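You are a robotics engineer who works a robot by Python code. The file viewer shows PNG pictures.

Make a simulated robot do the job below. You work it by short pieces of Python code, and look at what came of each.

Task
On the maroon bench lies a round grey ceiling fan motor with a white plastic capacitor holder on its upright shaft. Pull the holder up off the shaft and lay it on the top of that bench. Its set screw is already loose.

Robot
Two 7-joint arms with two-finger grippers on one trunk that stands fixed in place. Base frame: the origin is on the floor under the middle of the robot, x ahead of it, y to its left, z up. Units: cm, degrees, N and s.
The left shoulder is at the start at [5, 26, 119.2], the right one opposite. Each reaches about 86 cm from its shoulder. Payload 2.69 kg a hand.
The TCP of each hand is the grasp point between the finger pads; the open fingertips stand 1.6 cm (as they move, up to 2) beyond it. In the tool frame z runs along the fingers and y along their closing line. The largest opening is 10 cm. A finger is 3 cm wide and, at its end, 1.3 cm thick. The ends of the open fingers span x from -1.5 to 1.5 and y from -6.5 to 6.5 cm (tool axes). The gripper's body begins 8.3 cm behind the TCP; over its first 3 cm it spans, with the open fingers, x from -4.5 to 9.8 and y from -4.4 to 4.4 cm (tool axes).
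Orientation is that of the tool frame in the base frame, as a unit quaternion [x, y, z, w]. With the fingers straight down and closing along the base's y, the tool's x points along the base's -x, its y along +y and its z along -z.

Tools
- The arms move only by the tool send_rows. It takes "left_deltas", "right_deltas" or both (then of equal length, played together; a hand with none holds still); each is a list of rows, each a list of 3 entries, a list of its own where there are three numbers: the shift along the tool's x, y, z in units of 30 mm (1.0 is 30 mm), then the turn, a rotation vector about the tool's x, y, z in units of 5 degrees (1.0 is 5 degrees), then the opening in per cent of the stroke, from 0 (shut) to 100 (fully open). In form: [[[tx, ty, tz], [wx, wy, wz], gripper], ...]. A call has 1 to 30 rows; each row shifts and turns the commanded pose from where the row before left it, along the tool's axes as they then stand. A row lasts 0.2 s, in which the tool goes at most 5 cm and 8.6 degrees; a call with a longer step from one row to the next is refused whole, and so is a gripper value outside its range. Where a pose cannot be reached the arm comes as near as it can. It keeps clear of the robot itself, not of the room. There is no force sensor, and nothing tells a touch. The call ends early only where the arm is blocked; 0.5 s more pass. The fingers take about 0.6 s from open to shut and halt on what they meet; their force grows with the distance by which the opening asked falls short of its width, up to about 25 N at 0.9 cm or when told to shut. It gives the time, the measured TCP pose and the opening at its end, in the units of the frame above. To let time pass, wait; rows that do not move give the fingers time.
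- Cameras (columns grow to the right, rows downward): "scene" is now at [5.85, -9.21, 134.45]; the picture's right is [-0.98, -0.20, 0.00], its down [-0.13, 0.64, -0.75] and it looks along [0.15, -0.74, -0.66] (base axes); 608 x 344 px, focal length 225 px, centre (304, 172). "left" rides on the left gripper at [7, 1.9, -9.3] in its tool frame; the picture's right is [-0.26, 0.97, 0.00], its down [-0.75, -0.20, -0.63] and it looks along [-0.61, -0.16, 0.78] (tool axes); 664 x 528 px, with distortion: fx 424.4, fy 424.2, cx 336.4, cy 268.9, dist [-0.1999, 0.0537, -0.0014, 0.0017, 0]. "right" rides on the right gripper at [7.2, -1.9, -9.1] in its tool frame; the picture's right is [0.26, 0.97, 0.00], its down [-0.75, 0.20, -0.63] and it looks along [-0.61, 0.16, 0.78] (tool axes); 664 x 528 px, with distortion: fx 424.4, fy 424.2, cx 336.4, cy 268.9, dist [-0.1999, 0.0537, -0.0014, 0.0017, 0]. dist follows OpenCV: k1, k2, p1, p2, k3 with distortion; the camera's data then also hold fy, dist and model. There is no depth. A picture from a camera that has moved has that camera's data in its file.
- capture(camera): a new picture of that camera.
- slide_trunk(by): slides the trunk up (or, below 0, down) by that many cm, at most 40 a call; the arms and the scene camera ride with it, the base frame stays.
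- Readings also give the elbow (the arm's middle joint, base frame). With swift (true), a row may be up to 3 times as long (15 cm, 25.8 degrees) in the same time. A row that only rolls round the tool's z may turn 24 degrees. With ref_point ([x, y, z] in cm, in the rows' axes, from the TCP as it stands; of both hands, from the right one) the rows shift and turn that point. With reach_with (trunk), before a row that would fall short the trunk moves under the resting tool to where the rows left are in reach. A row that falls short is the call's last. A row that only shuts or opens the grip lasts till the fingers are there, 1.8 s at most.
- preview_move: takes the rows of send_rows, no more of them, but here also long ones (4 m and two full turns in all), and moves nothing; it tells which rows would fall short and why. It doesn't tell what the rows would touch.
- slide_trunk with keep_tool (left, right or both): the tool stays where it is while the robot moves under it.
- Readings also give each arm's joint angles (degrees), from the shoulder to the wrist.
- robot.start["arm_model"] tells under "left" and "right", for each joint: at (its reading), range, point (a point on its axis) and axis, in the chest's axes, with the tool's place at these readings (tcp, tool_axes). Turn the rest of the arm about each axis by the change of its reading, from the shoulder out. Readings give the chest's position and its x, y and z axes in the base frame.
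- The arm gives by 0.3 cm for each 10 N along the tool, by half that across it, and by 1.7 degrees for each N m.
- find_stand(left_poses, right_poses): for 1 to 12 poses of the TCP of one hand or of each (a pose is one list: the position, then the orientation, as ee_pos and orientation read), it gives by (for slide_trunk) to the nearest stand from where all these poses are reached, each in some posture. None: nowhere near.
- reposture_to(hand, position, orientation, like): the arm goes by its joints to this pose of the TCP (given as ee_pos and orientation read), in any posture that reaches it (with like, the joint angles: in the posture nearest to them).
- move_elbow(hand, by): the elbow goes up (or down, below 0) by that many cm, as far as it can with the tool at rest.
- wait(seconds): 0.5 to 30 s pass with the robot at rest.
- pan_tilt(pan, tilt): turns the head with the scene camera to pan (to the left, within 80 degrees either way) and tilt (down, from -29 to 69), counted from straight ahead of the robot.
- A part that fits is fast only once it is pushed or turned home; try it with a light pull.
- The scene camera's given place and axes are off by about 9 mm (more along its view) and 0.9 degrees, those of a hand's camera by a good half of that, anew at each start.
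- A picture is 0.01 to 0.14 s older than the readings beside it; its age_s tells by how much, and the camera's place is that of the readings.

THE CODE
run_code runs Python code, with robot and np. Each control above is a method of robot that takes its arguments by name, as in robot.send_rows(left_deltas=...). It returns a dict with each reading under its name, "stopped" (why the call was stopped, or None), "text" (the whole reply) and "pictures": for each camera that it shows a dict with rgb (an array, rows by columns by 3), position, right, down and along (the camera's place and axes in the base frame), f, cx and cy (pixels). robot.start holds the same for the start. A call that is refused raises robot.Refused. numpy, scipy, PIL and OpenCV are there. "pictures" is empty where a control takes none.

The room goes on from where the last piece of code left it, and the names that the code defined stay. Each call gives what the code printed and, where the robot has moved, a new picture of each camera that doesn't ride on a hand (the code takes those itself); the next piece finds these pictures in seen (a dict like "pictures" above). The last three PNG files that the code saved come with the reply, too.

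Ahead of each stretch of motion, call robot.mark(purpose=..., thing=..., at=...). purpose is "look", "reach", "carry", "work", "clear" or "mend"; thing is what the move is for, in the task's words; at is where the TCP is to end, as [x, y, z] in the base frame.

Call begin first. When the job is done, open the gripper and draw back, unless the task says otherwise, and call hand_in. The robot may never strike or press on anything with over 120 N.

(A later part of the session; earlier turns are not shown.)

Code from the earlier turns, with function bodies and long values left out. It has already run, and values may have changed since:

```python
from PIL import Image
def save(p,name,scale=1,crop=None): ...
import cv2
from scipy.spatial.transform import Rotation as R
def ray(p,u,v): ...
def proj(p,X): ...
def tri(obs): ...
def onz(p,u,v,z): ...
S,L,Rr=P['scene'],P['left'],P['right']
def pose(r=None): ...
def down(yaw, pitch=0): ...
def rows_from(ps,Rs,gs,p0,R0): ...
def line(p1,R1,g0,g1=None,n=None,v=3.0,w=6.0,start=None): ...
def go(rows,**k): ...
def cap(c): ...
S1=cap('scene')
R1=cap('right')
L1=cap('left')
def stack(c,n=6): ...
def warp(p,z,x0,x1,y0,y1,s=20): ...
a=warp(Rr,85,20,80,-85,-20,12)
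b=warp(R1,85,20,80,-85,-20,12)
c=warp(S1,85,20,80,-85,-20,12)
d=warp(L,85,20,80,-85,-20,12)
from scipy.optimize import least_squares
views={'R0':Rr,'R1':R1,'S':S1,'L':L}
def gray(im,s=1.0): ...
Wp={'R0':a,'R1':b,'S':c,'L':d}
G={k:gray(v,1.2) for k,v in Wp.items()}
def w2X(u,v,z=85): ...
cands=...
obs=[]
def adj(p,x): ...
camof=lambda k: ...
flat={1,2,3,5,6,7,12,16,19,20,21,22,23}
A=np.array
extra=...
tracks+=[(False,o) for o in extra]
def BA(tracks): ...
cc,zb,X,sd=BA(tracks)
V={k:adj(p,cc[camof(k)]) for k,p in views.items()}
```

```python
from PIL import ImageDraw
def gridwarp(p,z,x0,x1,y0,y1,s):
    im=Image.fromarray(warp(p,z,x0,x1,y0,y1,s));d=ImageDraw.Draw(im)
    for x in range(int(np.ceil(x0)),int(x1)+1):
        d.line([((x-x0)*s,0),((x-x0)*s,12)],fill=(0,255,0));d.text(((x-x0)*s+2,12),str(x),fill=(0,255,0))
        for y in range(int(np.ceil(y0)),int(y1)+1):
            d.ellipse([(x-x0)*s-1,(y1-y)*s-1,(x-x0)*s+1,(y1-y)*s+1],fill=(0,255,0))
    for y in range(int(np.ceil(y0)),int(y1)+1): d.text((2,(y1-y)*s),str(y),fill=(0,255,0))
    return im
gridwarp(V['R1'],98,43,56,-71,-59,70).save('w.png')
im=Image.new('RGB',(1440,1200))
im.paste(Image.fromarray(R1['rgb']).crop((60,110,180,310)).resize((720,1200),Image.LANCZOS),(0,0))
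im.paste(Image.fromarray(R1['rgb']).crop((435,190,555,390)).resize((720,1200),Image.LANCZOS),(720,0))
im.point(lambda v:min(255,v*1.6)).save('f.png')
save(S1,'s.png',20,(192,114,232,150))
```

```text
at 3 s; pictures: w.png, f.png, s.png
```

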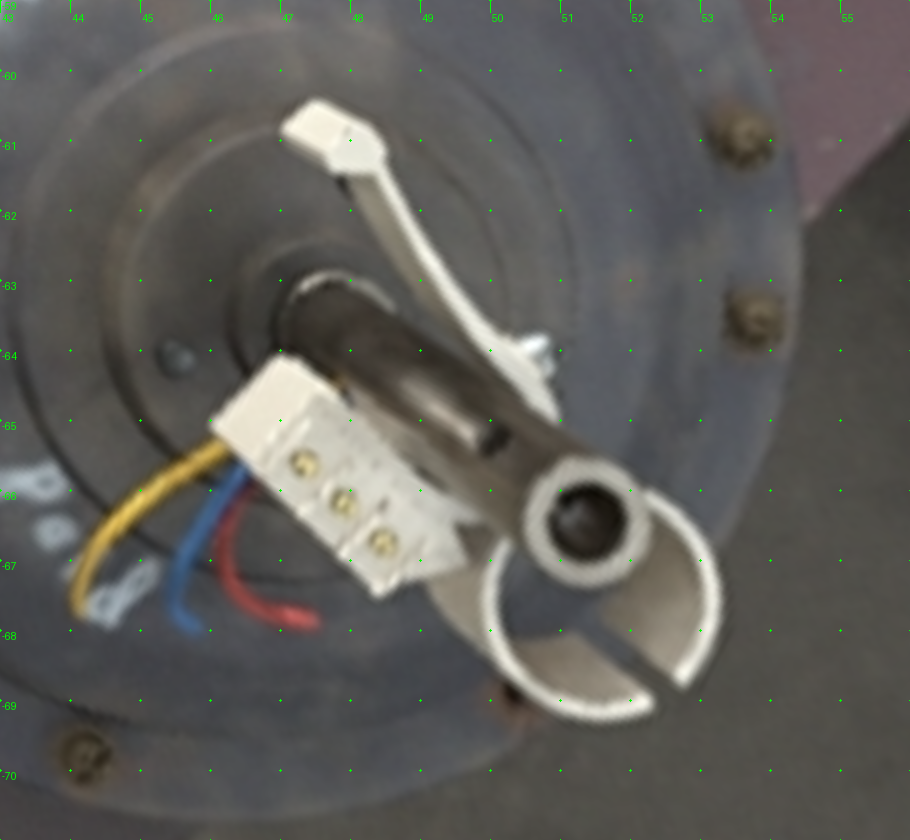

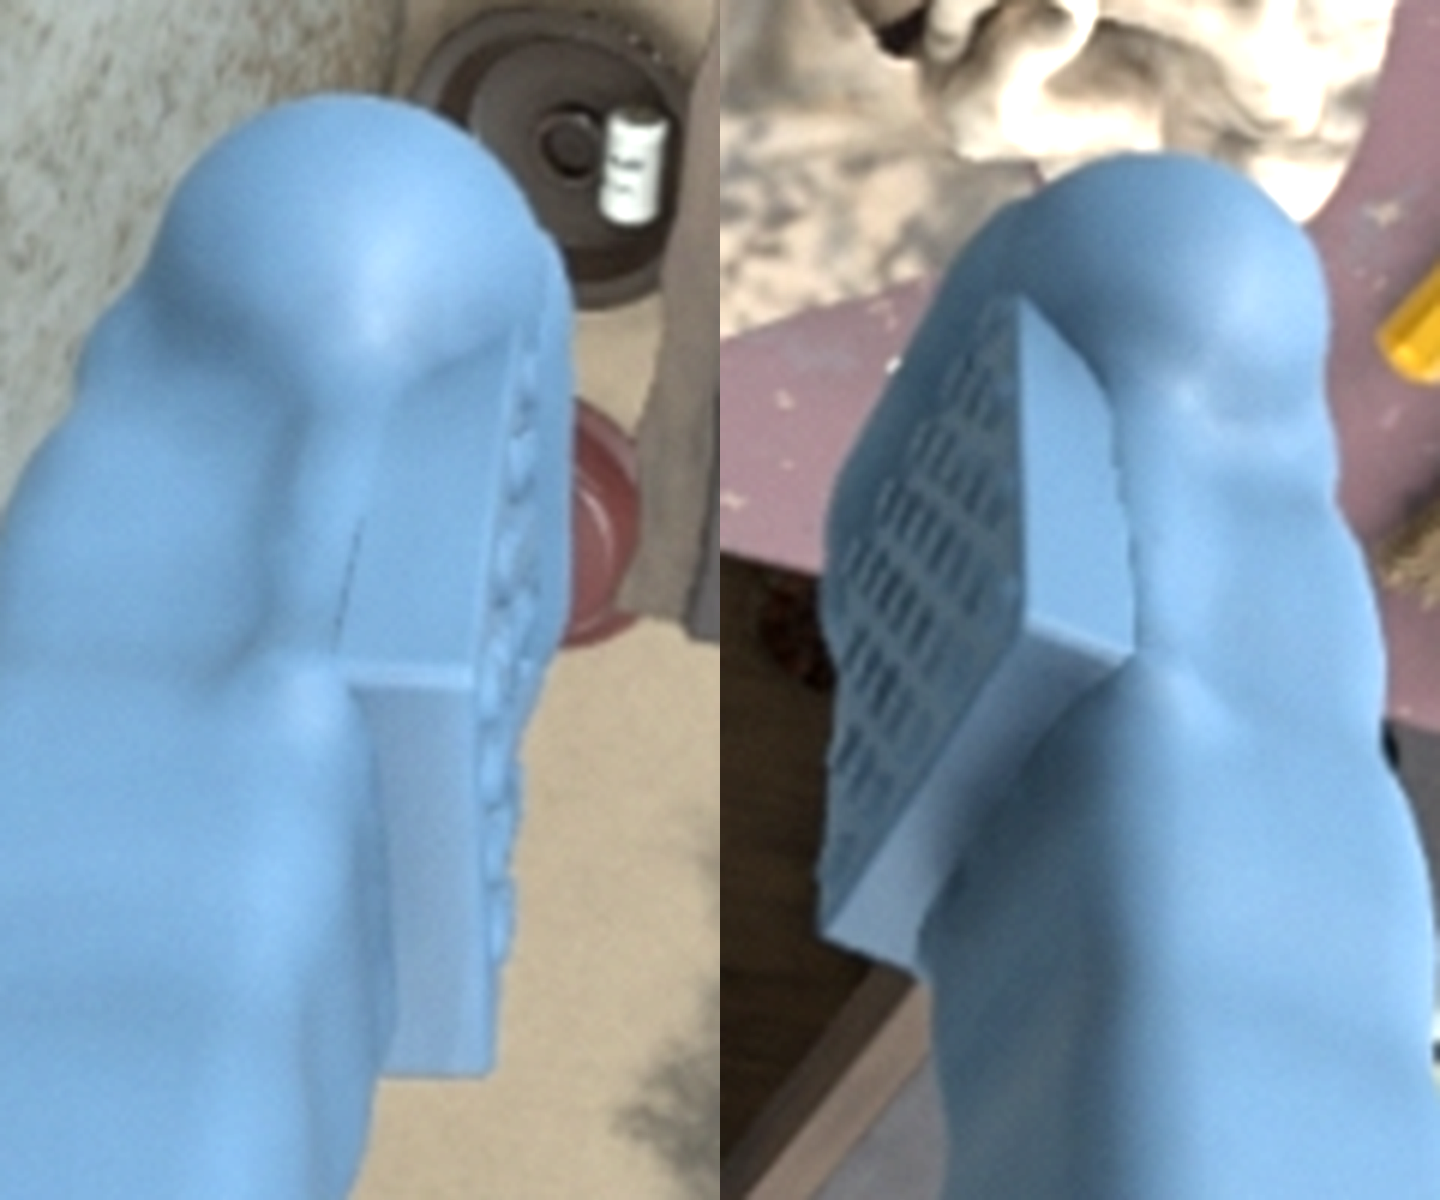

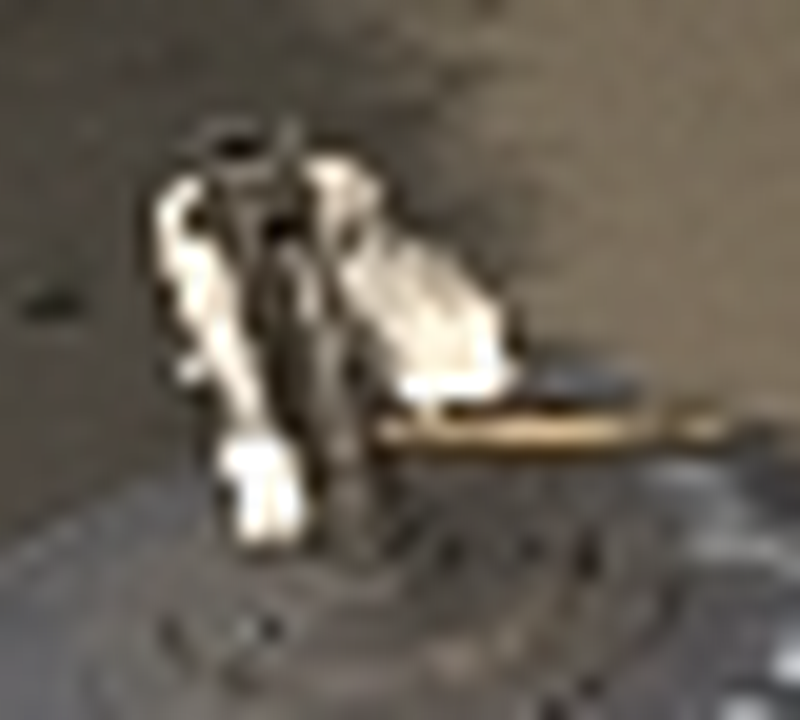

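```python
def toolcam(p,pos,Rot):
    q=dict(p);q['position']=Rot.inv().apply(p['position']-pos)
    for k in('right','down','along'): q[k]=Rot.inv().apply(p[k])
    return q
pos1,Rot1=pose()
TC=toolcam(R1,pos1,Rot1);print({k:np.round(TC[k],3) for k in('position','right','down','along')})
pads=[((138.7,223.3),(486.3,293.7)),((142.5,288.7),(451.7,345.8)),((146.2,165),(485,239.2))]
def ony(p,u,v,y):
    o,d=ray(p,u,v);return (o+d*(y-o[1])/d[1]).round(2)
for cam in (TC,adj(TC,cc[0])):
    print('cam',cam['position'].round(2))
    for l,r_ in pads: print(ony(cam,*l,-5),ony(cam,*r_,5))
```

```text
{'position': array([ 7.308, -1.982, -9.05 ]), 'right': array([ 0.258,  0.966, -0.001]), 'down': array([-0.751,  0.2  , -0.629]), 'along': array([-0.607,  0.163,  0.778])}
cam [ 7.31 -1.98 -9.05]
[ 1.43 -5.   -1.36] [-0.14  5.    0.8 ]
[-0.68 -5.   -1.28] [-2.77  5.    0.82]
[ 2.66 -5.   -0.88] [0.8  5.   2.55]
cam [ 7.19 -1.13 -9.49]
[-0.32 -5.    0.43] [ 0.67  5.   -0.87]
[-3.   -5.    0.52] [-1.65  5.   -0.83]
[ 1.26 -5.    1.06] [1.51 5.   0.66]
at 3 s; pictures: none, as the robot has not moved
```

```python
# nominal tool camera: mean of the readings so far
TC0=toolcam(Rr,np.array(robot.start['right_ee_pos']),R.from_quat(robot.start['right_orientation']))
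print(TC0['position'].round(2))
TCn=dict(TC);TCn['position']=(TC0['position']+TC['position'])/2
def BA(tracks,verbose=True):
    keys=list(views);nv=len(keys)
    X0=np.array([tri([(views[k],*uv) for k,uv in o])[0] for f,o in tracks])
    n0=19+5+6*nv
    def res(x):
        c=x[:18].reshape(3,6);zb=x[18];pa,pz,pa2,pz2,py=x[19:24];e=x[24:n0].reshape(nv,6);X=x[n0:].reshape(-1,3)
        V={k:adj(views[k],c[camof(k)]+e[i]) for i,k in enumerate(keys)}
        out=[c[0,:3]/0.35,c[0,3:]/0.35,c[2,:3]/0.35,c[2,3:]/0.35,c[1,:3]/A([.5,.5,.8]),c[1,3:]/0.55,(e/A([.05,.05,.05,.12,.12,.12])).ravel()]
        T=adj(TCn,c[0])
        for (l,r_),(px,pzz) in zip(pads,[(pa,pz),(-pa,pz),(pa2,pz2)]):
            out.append((proj(T,[px,-py,pzz])[0]-l)/1.5);out.append((proj(T,[px,py,pzz])[0]-r_)/1.5)
        out.append([(py-5.03)/0.08])
        for (f,o),Xi in zip(tracks,X):
            for k,uv in o: out.append((proj(V[k],Xi)[0]-uv)/0.5)
            if f: out.append([(Xi[2]-zb)/0.03])
        return np.concatenate(out)
    s=least_squares(res,np.r_[np.zeros(18),85,1,-.5,1.5,1,5,np.zeros(6*nv),X0.ravel()],loss='soft_l1')
    C=np.linalg.inv(s.jac.T@s.jac);sd=np.sqrt(np.diag(C))
    c=s.x[:18].reshape(3,6);e=s.x[24:n0].reshape(nv,6)
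    print('cams',c.round(2),sd[:6].round(2),'bench',s.x[18].round(2),sd[18].round(2),'pads',s.x[19:24].round(2),'rms',np.sqrt(np.mean(s.fun**2)).round(2))
    return c,s.x[18],s.x[n0:].reshape(-1,3),sd[n0:].reshape(-1,3),{k:adj(views[k],c[camof(k)]+e[i]) for i,k in enumerate(keys)}
cc,zb,X,sd,V=BA(tracks)
print(X[-len(extra):].round(2),sd[-len(extra):].round(2))
print('top',tri([(V['S'],192+240/20,114+147/20),(V['R1'],220+648/9,165+795/9)]))
print('shaftbase',tri([(V['R0'],145/5,110+665/5),(V['R1'],220+715/9,165+365/9)]))
print('shaft hole',tri([(V['R0'],27/5,110+806/5),(V['R1'],220+685/9,165+636/9)]))
print('block corner',tri([(V['R0'],38/5,110+612/5),(V['R1'],220+458/9,165+265/9)]),tri([(V['R0'],96/5,110+662/5),(V['R1'],220+630/9,165+305/9)]))
print('block screw',tri([(V['R0'],6/5,110+684/5),(V['R1'],220+485/9,165+418/9)]))
print('arm tip',tri([(V['S'],160+361/8,90+388/8),(V['R1'],220+1003/9,165+220/9)]))
```

```text
[ 7.24 -1.96 -9.09]
cams [[ 0.64  0.14 -0.32 -0.1   0.23  0.29]
 [-0.14 -0.02 -0.02  0.51 -0.09 -0.78]
 [-0.45 -0.35  0.18  0.19  0.14 -0.13]] [0.05 0.27 0.31 0.22 0.21 0.16] bench 85.86 0.45 pads [ 1.12 -0.98  2.01  0.4   4.65] rms 0.73
[[  39.83  -65.47   90.03]
 [  47.1   -65.83   93.12]
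 [  50.78  -64.13   97.45]
 [  42.97  -58.14   89.83]
 [  45.81  -56.32   89.71]
 [  53.88  -56.56   89.72]
 [  52.34 -122.5     0.76]] [[0.25 0.22 0.46]
 [0.29 0.24 0.47]
 [0.32 0.23 0.46]
 [0.27 0.18 0.51]
 [0.3  0.17 0.5 ]
 [0.37 0.2  0.52]
 [0.9  1.79 2.92]]
top (array([ 49.54, -65.21, 100.57]), [0.0, 0.0])
shaftbase (array([ 49.22, -64.88,  94.42]), [0.03, 0.03])
shaft hole (array([ 48.83, -64.52,  99.66]), [0.01, 0.01])
block corner (array([ 46.29, -65.51,  96.66]), [0.01, 0.01]) (array([ 47.35, -64.42,  96.62]), [0.02, 0.02])
block screw (array([ 46.99, -65.46,  98.21]), [0.02, 0.02])
arm tip (array([ 47.87, -61.12,  97.03]), [0.04, 0.04])
at 3 s; pictures: none, as the robot has not moved
```

```python
def BA(tracks,verbose=True):
    keys=list(views);nv=len(keys)
    X0=np.array([tri([(views[k],*uv) for k,uv in o])[0] for f,o in tracks])
    n0=19+5+6*nv
    def res(x):
        c=x[:18].reshape(3,6);zb=x[18];pa,pz,py2,pz2,py=x[19:24];e=x[24:n0].reshape(nv,6);X=x[n0:].reshape(-1,3)
        V={k:adj(views[k],c[camof(k)]+e[i]) for i,k in enumerate(keys)}
        out=[c[0,:3]/0.35,c[0,3:]/0.35,c[2,:3]/0.35,c[2,3:]/0.35,c[1,:3]/A([.5,.5,.8]),c[1,3:]/0.55,(e/A([.05,.05,.05,.12,.12,.12])).ravel()]
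        T=adj(TCn,c[0])
        for (l,r_),(px,pyy,pzz) in zip(pads,[(pa,py,pz),(-pa,py,pz),(pa,py2,pz2)]):
            out.append((proj(T,[px,-pyy,pzz])[0]-l)/1.5);out.append((proj(T,[px,pyy,pzz])[0]-r_)/1.5)
        out.append([((py+py2)/2-5.03)/0.25])
        for (f,o),Xi in zip(tracks,X):
            for k,uv in o: out.append((proj(V[k],Xi)[0]-uv)/0.5)
            if f: out.append([(Xi[2]-zb)/0.03])
        return np.concatenate(out)
    s=least_squares(res,np.r_[np.zeros(18),85,1,-1,5.4,1,4.7,np.zeros(6*nv),X0.ravel()],loss='soft_l1')
    C=np.linalg.inv(s.jac.T@s.jac);sd=np.sqrt(np.diag(C))
    c=s.x[:18].reshape(3,6);e=s.x[24:n0].reshape(nv,6)
    print('cams',c.round(2),sd[:6].round(2),'bench',s.x[18].round(2),sd[18].round(2),'pads',s.x[19:24].round(2),'rms',np.sqrt(np.mean(s.fun**2)).round(2))
    return c,s.x[18],s.x[n0:].reshape(-1,3),sd[n0:].reshape(-1,3),{k:adj(views[k],c[camof(k)]+e[i]) for i,k in enumerate(keys)}
cc,zb,X,sd,V=BA(tracks)
print(X[-len(extra):].round(2),sd[-len(extra):].round(2))
print('top',tri([(V['S'],192+240/20,114+147/20),(V['R1'],220+648/9,165+795/9)]))
print('shaftbase',tri([(V['R0'],145/5,110+665/5),(V['R1'],220+715/9,165+365/9)]))
print('shaft hole',tri([(V['R0'],27/5,110+806/5),(V['R1'],220+685/9,165+636/9)]))
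print('block corner',tri([(V['R0'],38/5,110+612/5),(V['R1'],220+458/9,165+265/9)]),tri([(V['R0'],96/5,110+662/5),(V['R1'],220+630/9,165+305/9)]))
print('block screw',tri([(V['R0'],6/5,110+684/5),(V['R1'],220+485/9,165+418/9)]))
print('arm tip',tri([(V['S'],160+361/8,90+388/8),(V['R1'],220+1003/9,165+220/9)]))
```

```text
cams [[ 0.63  0.36 -0.17 -0.05  0.09  0.35]
 [-0.3  -0.03  0.01  0.5  -0.06 -0.71]
 [-0.41 -0.18  0.31  0.17  0.16 -0.08]] [0.04 0.28 0.28 0.21 0.2  0.15] bench 85.71 0.43 pads [ 1.08 -1.29  5.33  1.53  4.48] rms 0.44
[[  40.04  -65.68   89.9 ]
 [  47.34  -66.05   93.01]
 [  51.05  -64.35   97.34]
 [  43.21  -58.32   89.68]
 [  46.07  -56.5    89.56]
 [  54.17  -56.76   89.57]
 [  52.35 -123.08    0.34]] [[0.23 0.21 0.44]
 [0.28 0.23 0.45]
 [0.31 0.22 0.44]
 [0.26 0.18 0.49]
 [0.28 0.17 0.48]
 [0.35 0.19 0.5 ]
 [0.89 1.82 2.9 ]]
top (array([ 49.81, -65.44, 100.44]), [0.0, 0.0])
shaftbase (array([ 49.48, -65.09,  94.31]), [0.03, 0.03])
shaft hole (array([ 49.09, -64.73,  99.56]), [0.0, 0.0])
block corner (array([ 46.54, -65.72,  96.55]), [0.01, 0.01]) (array([ 47.6 , -64.62,  96.51]), [0.02, 0.02])
block screw (array([ 47.24, -65.67,  98.11]), [0.02, 0.02])
arm tip (array([ 48.14, -61.33,  96.9 ]), [0.04, 0.04])
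at 3 s; pictures: none, as the robot has not moved
```

```python
tg=[49.35,-65.45,104.0]
rows=line(tg,down(-46),100,72,v=2.5)
print(robot.preview_move(right_deltas=rows)['text'])
robot.mark(purpose="reach",thing="white plastic capacitor holder",at=tg)
r=go(rows)
S2=cap('scene');R2=cap('right')
save(R2,'r.png',2);save(S2,'s.png',8,(160,80,280,190))
```

```text
every row is in reach
{'stopped': None, 'time': 5.2, 'right_ee_pos': [49.36, -65.4, 104.08], 'right_orientation': [0.387, 0.922, 0.002, 0.003], 'right_gripper_width': 7.2, 'right_joint angles': [-48.2, 122.7, 20.1, 55.2, -53.0, 77.5, -154.0], 'right_elbow': [20.26, -53.67, 130.27], "right joints allow a turn about the tool's z of": [350.0, -20.0], 'chest position': [-0.02, -0.02, 119.22]}
at 5 s; pictures: scene, r.png, s.png
```

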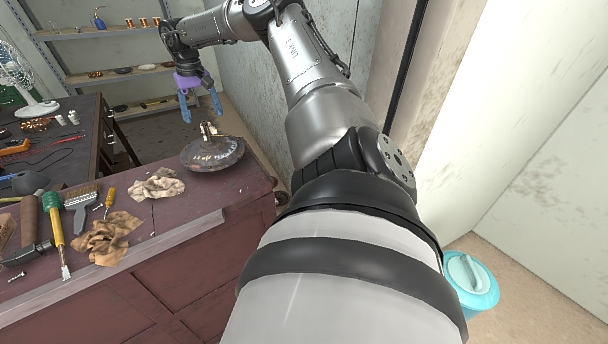

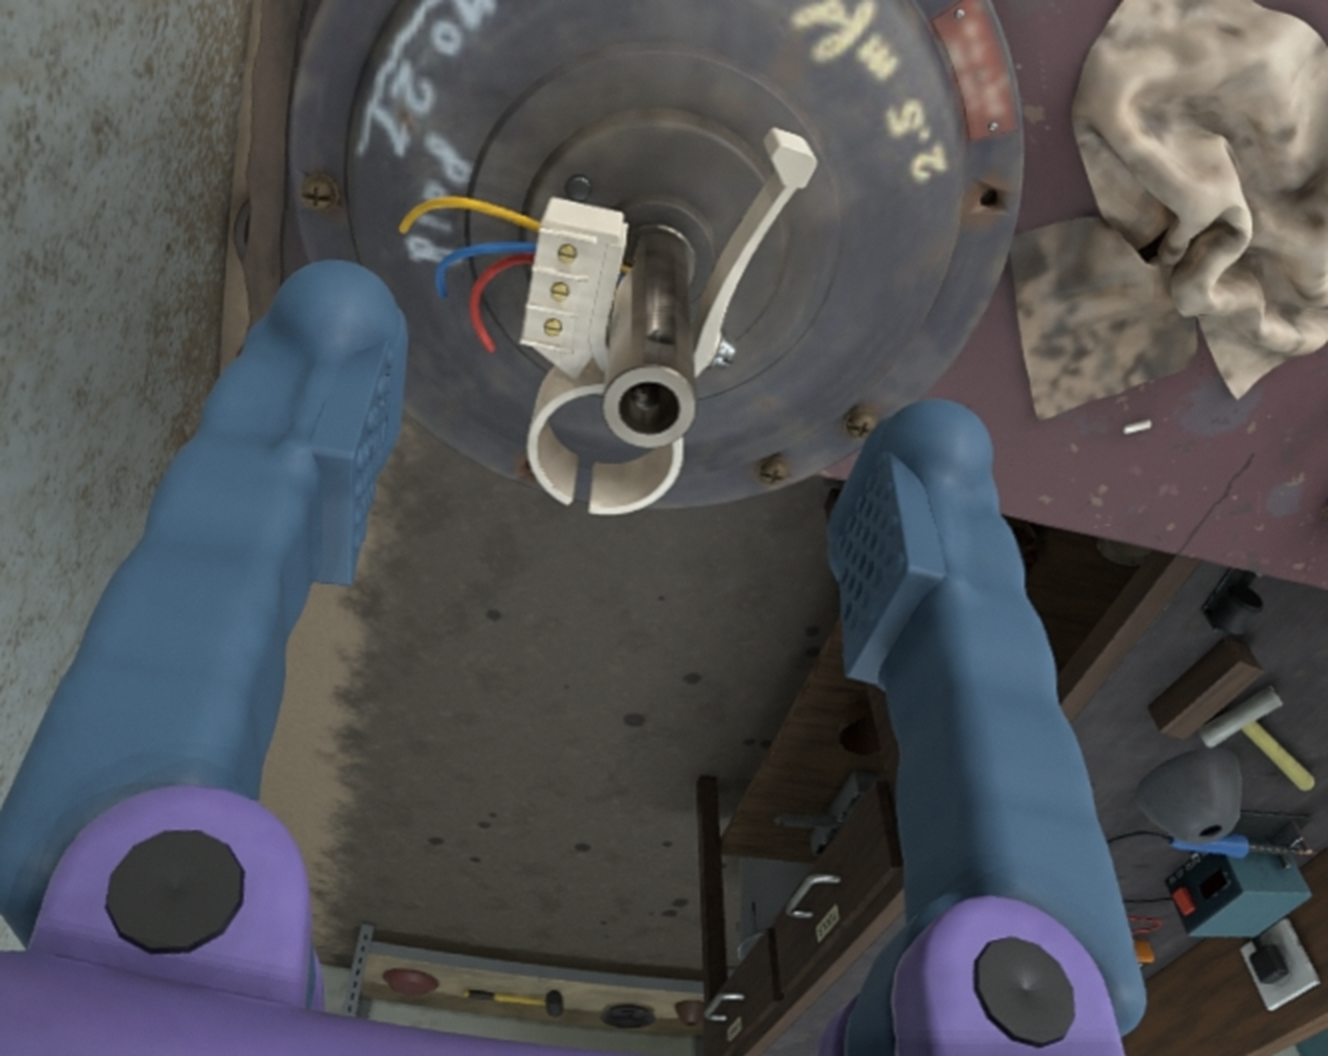

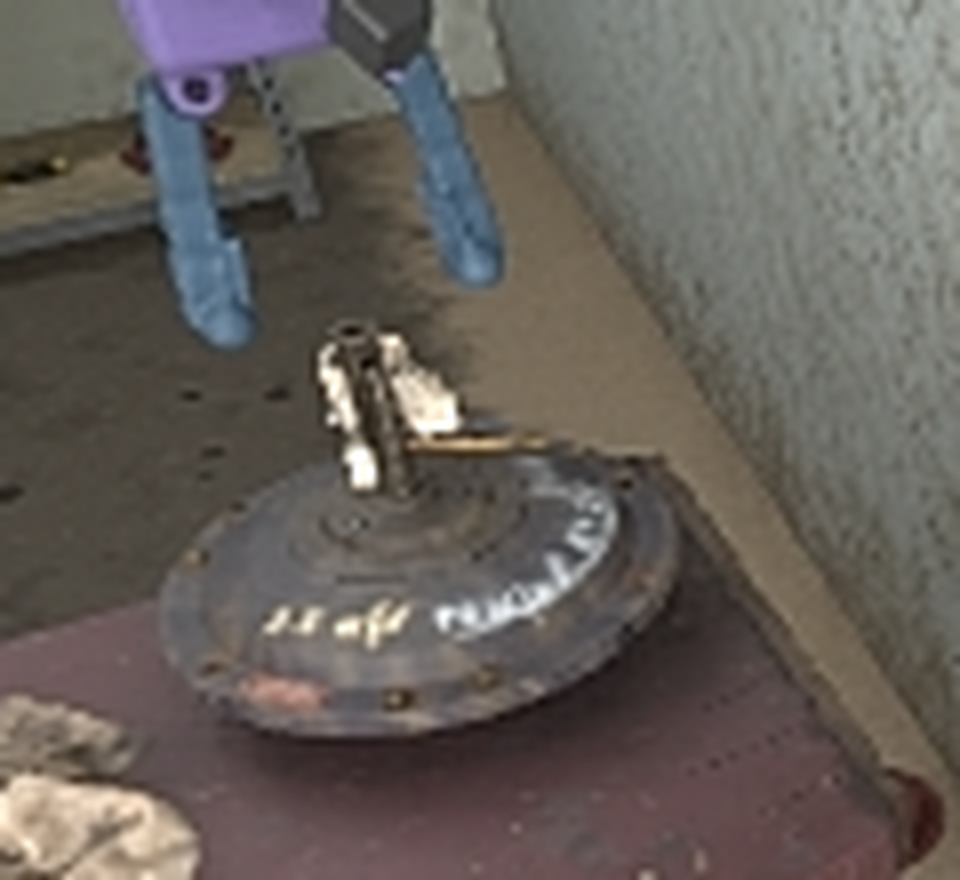

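```python
save(R2,'r.png',6,(190,50,420,270))
```

```text
at 5 s; pictures: r.png
```

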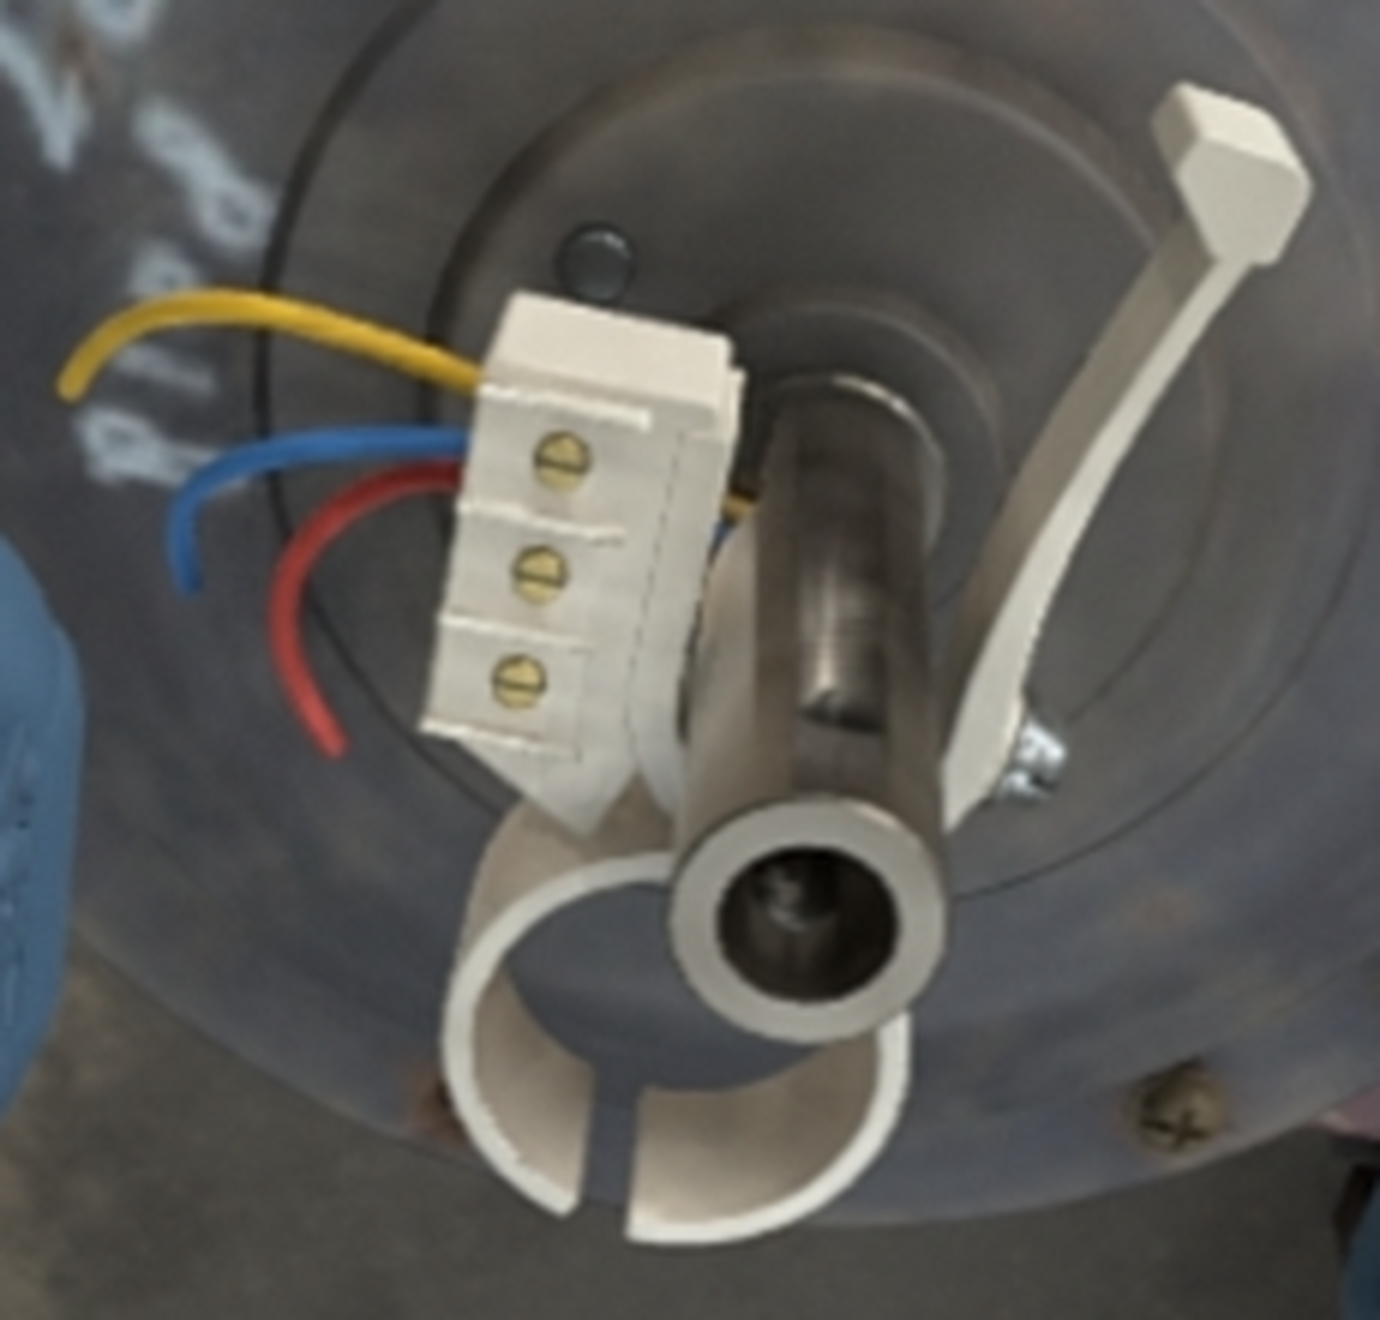

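```python
views['R2']=R2
r1=lambda u,v:('R1',A([220+u/9-.5,165+v/9-.5]))
r2=lambda u,v:('R2',A([190+u/6-.5,50+v/6-.5]))
r0=lambda u,v:('R0',A([u/5-.5,110+v/5-.5]))
h1=lambda u,v:('R1',A([u/2-.5,v/2-.5]));h2=lambda u,v:('R2',A([u/2-.5,v/2-.5]))
named={
'smallhole':[r0(121,547),r1(521,164),r2(595,263)],
'scr1':[r0(6,684),r1(485,418),r2(562,461)],
'scr2':[r1(466,494),r2(540,575)],
'scr3':[r1(446,568),r2(519,681)],
'top':[r1(648,795),r2(808,921),('S',A([192+240/20-.5,114+147/20-.5]))],
'blk_low_out':[r0(38,612),r1(457,262),r2(513,291)],
'blk_low_in':[r1(622,300),r2(729,337)],
'blk_far':[r1(364,598),r2(419,729)],
'blk_pt':[r1(492,684),r2(583,836)],
'setscrew':[r0(120,813),r1(848,638),r2(1030,762)],
'gapL':[r1(466,975),r2(567,1217)],
'gapR':[r1(510,997),r2(628,1240)],
'gapL_low':[r1(492,848),r2(592,1075)],
'gapR_low':[r1(528,872),r2(640,1088)],
'yellow':[r1(57,228),r2(68,395)],
'blue':[r1(154,400),r2(190,592)],
'red':[r1(279,542),r2(339,752)],
'tiplow':[r1(972,143),r2(1185,85)],
'b1':[h1(808,366),h2(989,197),('S',A([160+211/8-.5,90+587/8-.5]))],
'b2':[h1(411,405),h2(317,191)],
'b3':[h1(730,495),h2(860,423)],
'b4':[h1(675,522),h2(772,469)],
'butt':[('R0',A([231/1.5-.5,482/1.5-.5])),h2(1137,427)],
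'ragc':[h1(866,492),h2(1040,418)],
'floor1':[h1(591,716),h2(634,719)],
'floor2':[h1(646,679),h2(692,678)],
'floor3':[h1(467,612),h2(493,615)],
}
tr=[t for t in tracks[:-len(extra)]]+[(False,[(k,uv-0.5) for k,uv in o]) for i,o in enumerate(extra) if i in(0,3,4,6)]+[(False,o) for o in named.values()]
cc,zb,X,sd,V=BA(tr)
N=dict(zip(named,X[-len(named):]))
p2,Rot2=pose()
for (k,x),s_ in zip(N.items(),sd[-len(named):]): print(k,x.round(2),s_.round(2),'tool',Rot2.inv().apply(x-p2).round(2))
gridwarp(V['R2'],N['scr2'][2],43,56,-71,-59,80).save('w.png')
```

```text
cams [[ 0.63  0.47 -0.13 -0.01  0.06  0.37]
 [-0.24 -0.07 -0.14  0.29 -0.06 -0.61]
 [-0.25 -0.18  0.38  0.2   0.23 -0.06]] [0.04 0.28 0.28 0.18 0.17 0.14] bench 85.42 0.38 pads [ 1.06 -1.43  5.25  1.35  4.42] rms 1.22
smallhole [ 47.49 -66.21  92.76] [0.18 0.15 0.39] tool [ 0.78 -1.98 11.31]
scr1 [ 47.46 -65.91  97.79] [0.18 0.14 0.38] tool [ 0.99 -1.75  6.28]
scr2 [ 48.12 -66.57  97.52] [0.19 0.17 0.45] tool [ 0.06 -1.75  6.55]
scr3 [ 48.68 -67.14  97.52] [0.2  0.18 0.47] tool [-0.74 -1.75  6.55]
top [ 49.91 -65.53 100.4 ] [0.22 0.16 0.42] tool [-0.46  0.28  3.68]
blk_low_out [ 46.67 -65.94  96.29] [0.17 0.14 0.38] tool [ 1.53 -2.35  7.77]
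blk_low_in [ 47.78 -64.94  96.02] [0.18 0.14 0.43] tool [ 1.47 -0.85  8.05]
blk_far [ 48.6  -67.95  97.52] [0.21 0.2  0.48] tool [-1.26 -2.36  6.55]
blk_pt [ 49.88 -67.43  97.58] [0.24 0.21 0.52] tool [-1.79 -1.09  6.5 ]
setscrew [ 51.25 -64.55  97.07] [0.2  0.14 0.38] tool [-0.69  1.9   7.03]
gapL [ 52.56 -69.43  97.64] [0.6  0.53 1.02] tool [-5.1  -0.58  6.45]
gapR [ 52.85 -69.05  97.88] [0.66 0.55 1.1 ] tool [-5.02 -0.1   6.22]
gapL_low [ 52.55 -69.38  95.72] [0.41 0.36 0.78] tool [-5.04 -0.56  8.38]
gapR_low [ 52.13 -68.5   97.1 ] [0.4  0.33 0.74] tool [-4.13 -0.24  6.99]
yellow [ 46.03 -70.77  92.37] [0.17 0.19 0.46] tool [-1.46 -6.21 11.68]
blue [ 47.99 -70.89  92.69] [0.19 0.22 0.49] tool [-2.91 -4.89 11.38]
red [ 49.88 -70.61  92.93] [0.23 0.25 0.55] tool [-4.04 -3.34 11.14]
tiplow [ 47.78 -61.42  96.26] [0.18 0.13 0.4 ] tool [3.97 1.61 7.81]
b1 [ 54.27 -56.87  89.42] [0.22 0.14 0.4 ] tool [ 2.71  9.39 14.71]
b2 [ 43.74 -67.94 100.33] [0.16 0.17 0.41] tool [ 2.14 -5.82  3.7 ]
b3 [ 59.4  -63.34  89.48] [0.35 0.17 0.56] tool [-5.5   8.52 14.68]
b4 [ 59.74 -66.78  89.24] [0.46 0.23 0.71] tool [-8.2   6.35 14.91]
butt [ 67.99 -53.59  85.6 ] [0.29 0.17 0.4 ] tool [-4.55 21.45 18.63]
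ragc [ 65.63 -57.19  85.38] [0.36 0.17 0.51] tool [-5.46 17.25 18.83]
floor1 [ 181.91 -154.15  -19.02] [25.5  17.32 24.87] tool [-155.69   31.7   123.91]
floor2 [ 161.97 -126.37   -4.98] [18.32 10.34 18.65] tool [-121.96   37.01  109.77]
floor3 [ 117.26 -141.53    7.11] [15.15 16.18 21.76] tool [-101.51   -5.44   97.34]
at 5 s; pictures: w.png
```

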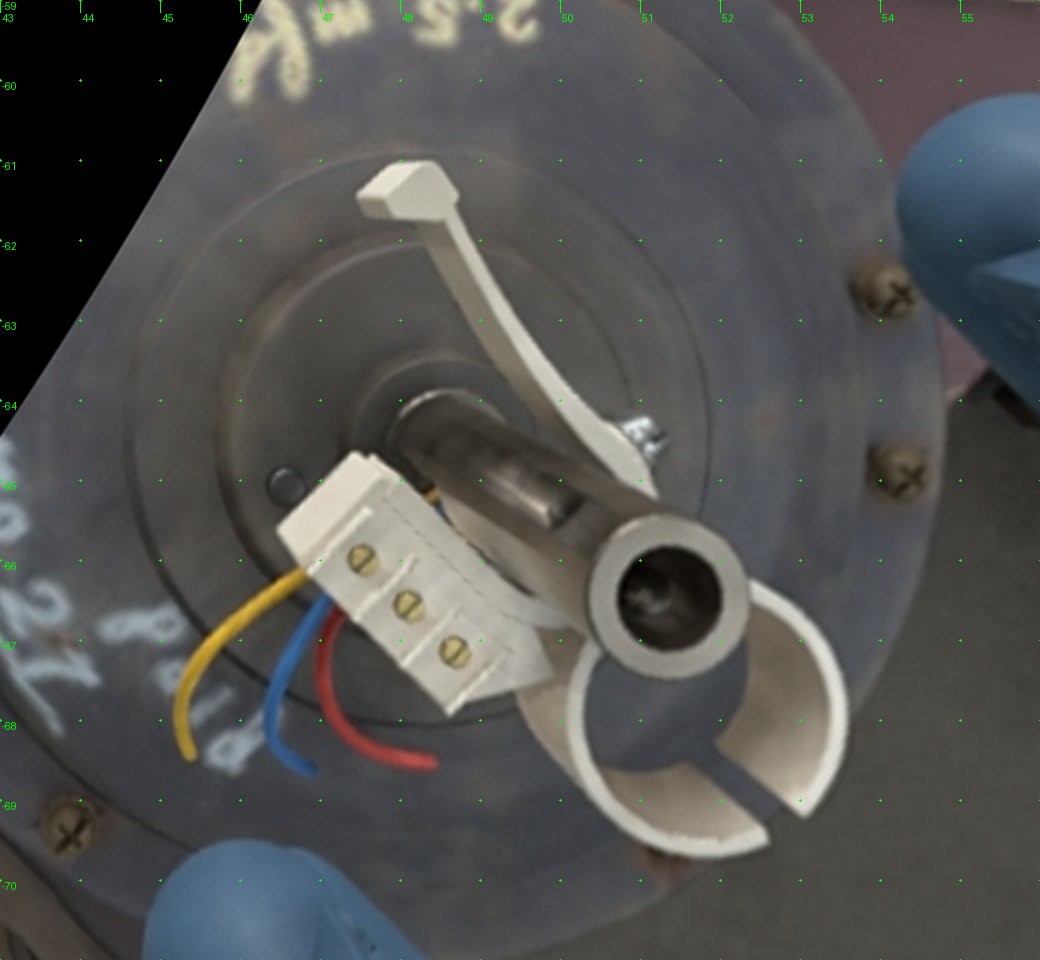

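```python
named['b2']=[h1(398,341),h2(317,191)]
for k in('floor1','floor2','floor3','gapR_low'): named.pop(k,None)
tr=[t for t in tracks[:-len(extra)]]+[(False,[(k,uv-0.5) for k,uv in o]) for i,o in enumerate(extra) if i in(0,3,4,6)]+[(False,o) for o in named.values()]
cc,zb,X,sd,V=BA(tr)
N=dict(zip(named,X[-len(named):]))
for (k,x),s_ in zip(N.items(),sd[-len(named):]): print(k,x.round(2),s_.round(2),'tool',Rot2.inv().apply(x-p2).round(2))
im=Image.new('RGB',(1440,1200))
im.paste(Image.fromarray(R2['rgb']).crop((110,110,230,310)).resize((720,1200),Image.LANCZOS),(0,0))
im.paste(Image.fromarray(R2['rgb']).crop((400,180,520,380)).resize((720,1200),Image.LANCZOS),(720,0))
im.point(lambda v:min(255,v*1.6)).save('f.png')
```

```text
cams [[ 0.62  0.44 -0.14 -0.03  0.09  0.36]
 [-0.23 -0.08 -0.13  0.31 -0.07 -0.62]
 [-0.27 -0.19  0.36  0.19  0.22 -0.08]] [0.04 0.28 0.28 0.19 0.17 0.14] bench 85.47 0.38 pads [ 1.07 -1.4   5.27  1.39  4.43] rms 0.38
smallhole [ 47.46 -66.18  92.81] [0.18 0.15 0.39] tool [ 0.82 -1.97 11.25]
scr1 [ 47.43 -65.87  97.84] [0.18 0.14 0.38] tool [ 1.04 -1.75  6.22]
scr2 [ 48.07 -66.52  97.61] [0.19 0.16 0.45] tool [ 0.13 -1.74  6.46]
scr3 [ 48.62 -67.08  97.62] [0.2  0.18 0.47] tool [-0.65 -1.74  6.45]
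top [ 49.84 -65.47 100.49] [0.22 0.16 0.42] tool [-0.37  0.27  3.59]
blk_low_out [ 46.64 -65.9   96.34] [0.17 0.14 0.38] tool [ 1.58 -2.34  7.72]
blk_low_in [ 47.74 -64.9   96.09] [0.18 0.14 0.42] tool [ 1.52 -0.85  7.98]
blk_far [ 48.55 -67.88  97.63] [0.2  0.2  0.48] tool [-1.17 -2.35  6.44]
blk_pt [ 49.8  -67.35  97.72] [0.24 0.21 0.52] tool [-1.68 -1.09  6.36]
setscrew [ 51.2  -64.51  97.12] [0.2  0.14 0.38] tool [-0.63  1.9   6.97]
gapL [ 52.33 -69.22  98.01] [0.59 0.52 1.02] tool [-4.78 -0.59  6.09]
gapR [ 52.57 -68.8   98.31] [0.66 0.54 1.08] tool [-4.65 -0.13  5.79]
gapL_low [ 52.4  -69.24  95.96] [0.41 0.36 0.78] tool [-4.84 -0.57  8.14]
yellow [ 46.02 -70.73  92.4 ] [0.17 0.2  0.46] tool [-1.42 -6.19 11.65]
blue [ 47.97 -70.83  92.75] [0.19 0.22 0.5 ] tool [-2.85 -4.87 11.32]
red [ 49.84 -70.54  93.03] [0.23 0.25 0.56] tool [-3.96 -3.32 11.05]
tiplow [ 47.75 -61.4   96.3 ] [0.18 0.12 0.4 ] tool [4.01 1.61 7.77]
b1 [ 54.23 -56.85  89.47] [0.22 0.14 0.4 ] tool [ 2.75  9.38 14.66]
b2 [ 43.99 -73.33  89.51] [0.16 0.23 0.5 ] tool [-1.84 -9.48 14.52]
b3 [ 59.33 -63.3   89.57] [0.35 0.18 0.56] tool [-5.43  8.5  14.59]
b4 [ 59.65 -66.72  89.38] [0.48 0.25 0.74] tool [-8.09  6.33 14.78]
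butt [ 67.94 -53.57  85.66] [0.3  0.17 0.41] tool [-4.49 21.44 18.57]
ragc [ 65.57 -57.16  85.45] [0.38 0.17 0.53] tool [-5.4  17.23 18.75]
at 5 s; pictures: f.png
```

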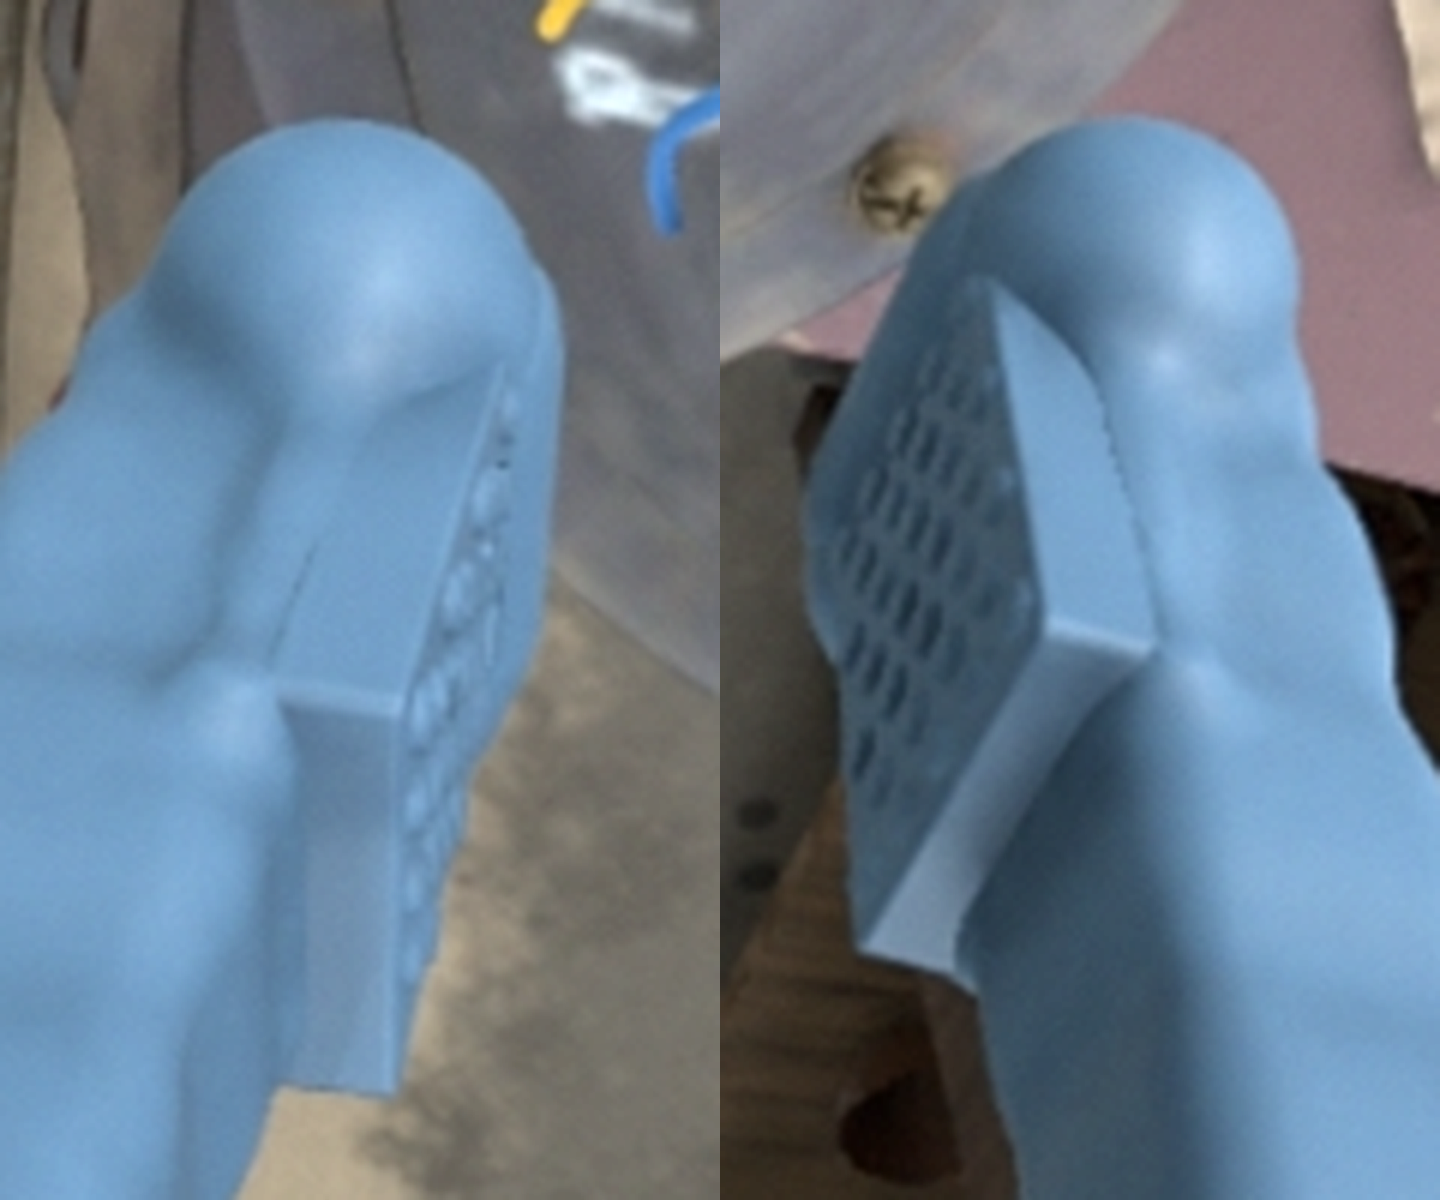

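```python
T=adj(TCn,cc[0])
def sym(l,r_):
    s=least_squares(lambda x:np.r_[proj(T,[x[0],-x[1],x[2]])[0]-l,proj(T,x)[0]-r_],[1,3,0]);return s.x.round(2),s.fun.round(1)
fl=lambda u,v:A([110+u/6,110+v/6]);fr=lambda u,v:A([400+(u-720)/6,180+v/6])
print('upper near',sym(fl(402,706),fr(1045,630)))
print('upper far',sym(fl(398,1092),fr(860,948)))
print('lower near',sym(fl(503,362),fr(993,278)))
print('tip ball',sym(fl(342,310),fr(1130,280)))
o,d=ray(T,*fl(342,310));o,d2=ray(T,*fl(342,120));c_=sym(fl(342,310),fr(1130,280))[0]*A([1,-1,1]);print('ball r',np.linalg.norm(c_-o)*np.linalg.norm(d-d2))
T2=toolcam(V['R2'],p2,Rot2)
for nm,(u,v),z in [('screw outer',(1066,765),6.97),('hub outer',(1020,720),6.42),('arm',(1030,640),6.42),('arm',(1085,500),6.42),('arm',(1150,400),6.42),('blk near top',(480,388),6.42),('blk far top',(419,729),6.42),('ringL',(442,1040),6.0),('ringR',(912,1040),6.0),('shaftL',(670,921),3.59),('shaftR',(946,921),3.59)]:
    print(nm,onz(T2,*r2(u,v)[1],z))
print(Rot2.as_matrix().round(4))
```

```text
upper near (array([ 1.02,  3.56, -1.22]), array([-0.1,  0.5,  0.1, -0.5]))
upper far (array([-1.05,  3.52, -1.28]), array([-0.1,  0.4,  0.1, -0.4]))
lower near (array([1.1 , 3.89, 1.55]), array([-0.,  0.,  0., -0.]))
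tip ball (array([1.07, 4.8 , 1.87]), array([ 0.2, -1. , -0.3,  1.1]))
ball r 0.9230023752940687
screw outer [-0.59  2.15  6.97]
hub outer [-0.08  1.63  6.42]
arm [0.5  1.53 6.42]
arm [1.54 1.59 6.42]
arm [2.3  1.79 6.42]
blk near top [ 1.32 -2.36  6.42]
blk far top [-1.16 -2.35  6.42]
ringL [-3.36 -1.78  6.  ]
ringR [-2.52  1.52  6.  ]
shaftL [-0.57 -0.52  3.59]
shaftR [-0.17  1.06  3.59]
[[-0.7004  0.7137  0.0071]
 [ 0.7137  0.7004  0.0014]
 [-0.004   0.006  -1.    ]]
at 5 s; pictures: none, as the robot has not moved
```

```python
p0=np.array(robot.start['right_ee_pos']);Rot0=R.from_quat(robot.start['right_orientation'])
def overlay(p,raw,pos,Rot,pts,crop,sc):
    im=Image.fromarray(raw['rgb']).crop(crop);im=im.resize((im.width*sc,im.height*sc),Image.LANCZOS);d=ImageDraw.Draw(im)
    for q,col in pts:
        u,v=(proj(p,pos+Rot.apply(q))[0]+0.5-A(crop[:2]))*sc;d.ellipse([u-3,v-3,u+3,v+3],fill=col)
    return im
pts=[]
for s in(1,-1):
    pts+=[([x,s*y,1.6],'red') for x in(-1.5,1.5) for y in(5.2,6.5)]
    pts+=[([x,s*4.43,-1.4],'yellow') for x in(-1.07,1.07)]+[([x,s*5.27,1.39],'yellow') for x in(-1.07,1.07)]
    pts+=[([x,s*6.15,1.4],'lime') for x in(-1.07,1.07)]
a_=overlay(V['S'],S,p0,Rot0,pts,(170,85,270,165),10);a_.save('s.png')
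overlay(V['R1'],R1,pos1,Rot1,pts,(40,90,600,400),2).save('r.png')
```

```text
at 5 s; pictures: s.png, r.png
```

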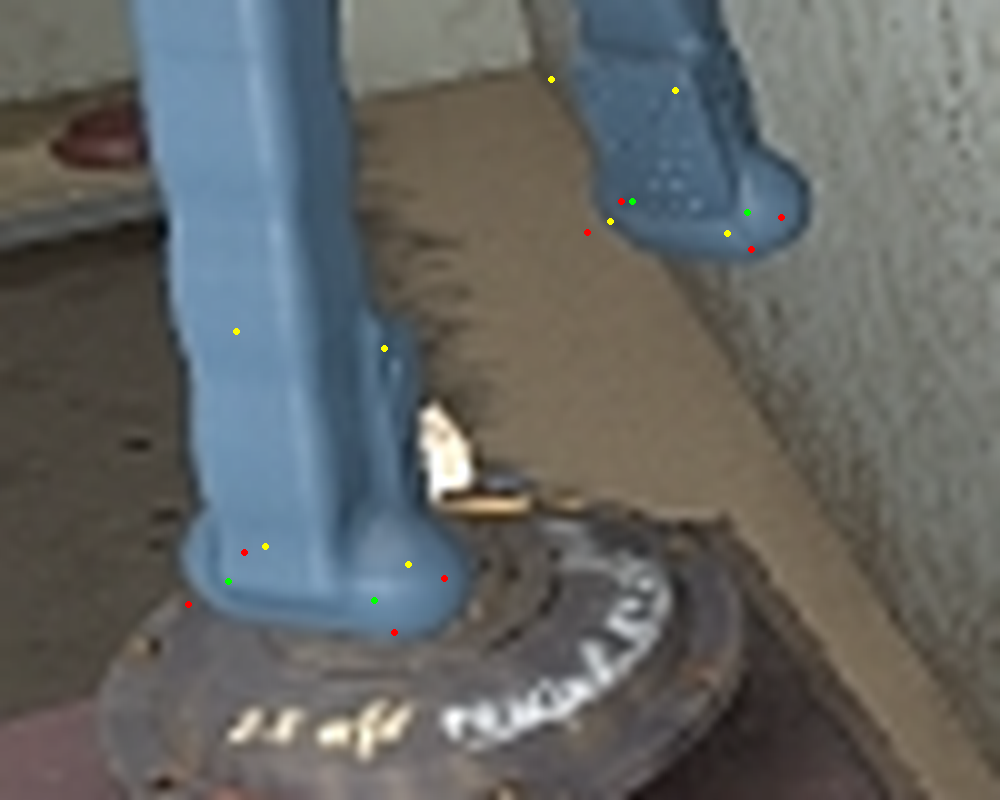

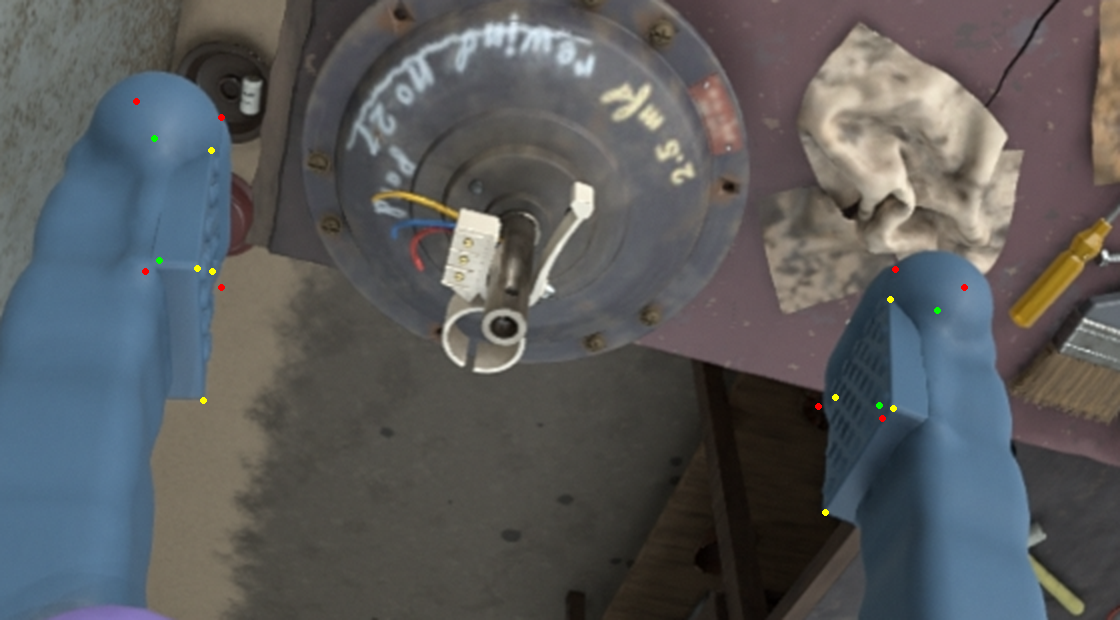

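```python
tg=p2+Rot2.apply([-0.25,-0.18,6.05]);print(tg)
rows=line(tg,down(-45.6),72,60,n=5)
print(robot.preview_move(right_deltas=rows)['text'])
robot.mark(purpose="reach",thing="white plastic capacitor holder",at=[float(x) for x in tg])
r=go(rows)
S3=cap('scene');R3=cap('right')
save(R3,'r.png',2);save(S3,'s.png',12,(175,95,255,170))
```

```text
[ 49.44947261 -65.696243    98.03007151]
every row is in reach
{'stopped': None, 'time': 7.1, 'right_ee_pos': [49.51, -65.83, 97.88], 'right_orientation': [0.391, 0.92, -0.001, -0.002], 'right_gripper_width': 6.0, 'right_joint angles': [-57.0, 122.5, 21.4, 54.2, -51.0, 71.1, -154.7], 'right_elbow': [21.41, -53.28, 127.86], "right joints allow a turn about the tool's z of": [350.0, -20.0], 'chest position': [-0.02, -0.02, 119.22]}
at 7 s; pictures: scene, r.png, s.png
```

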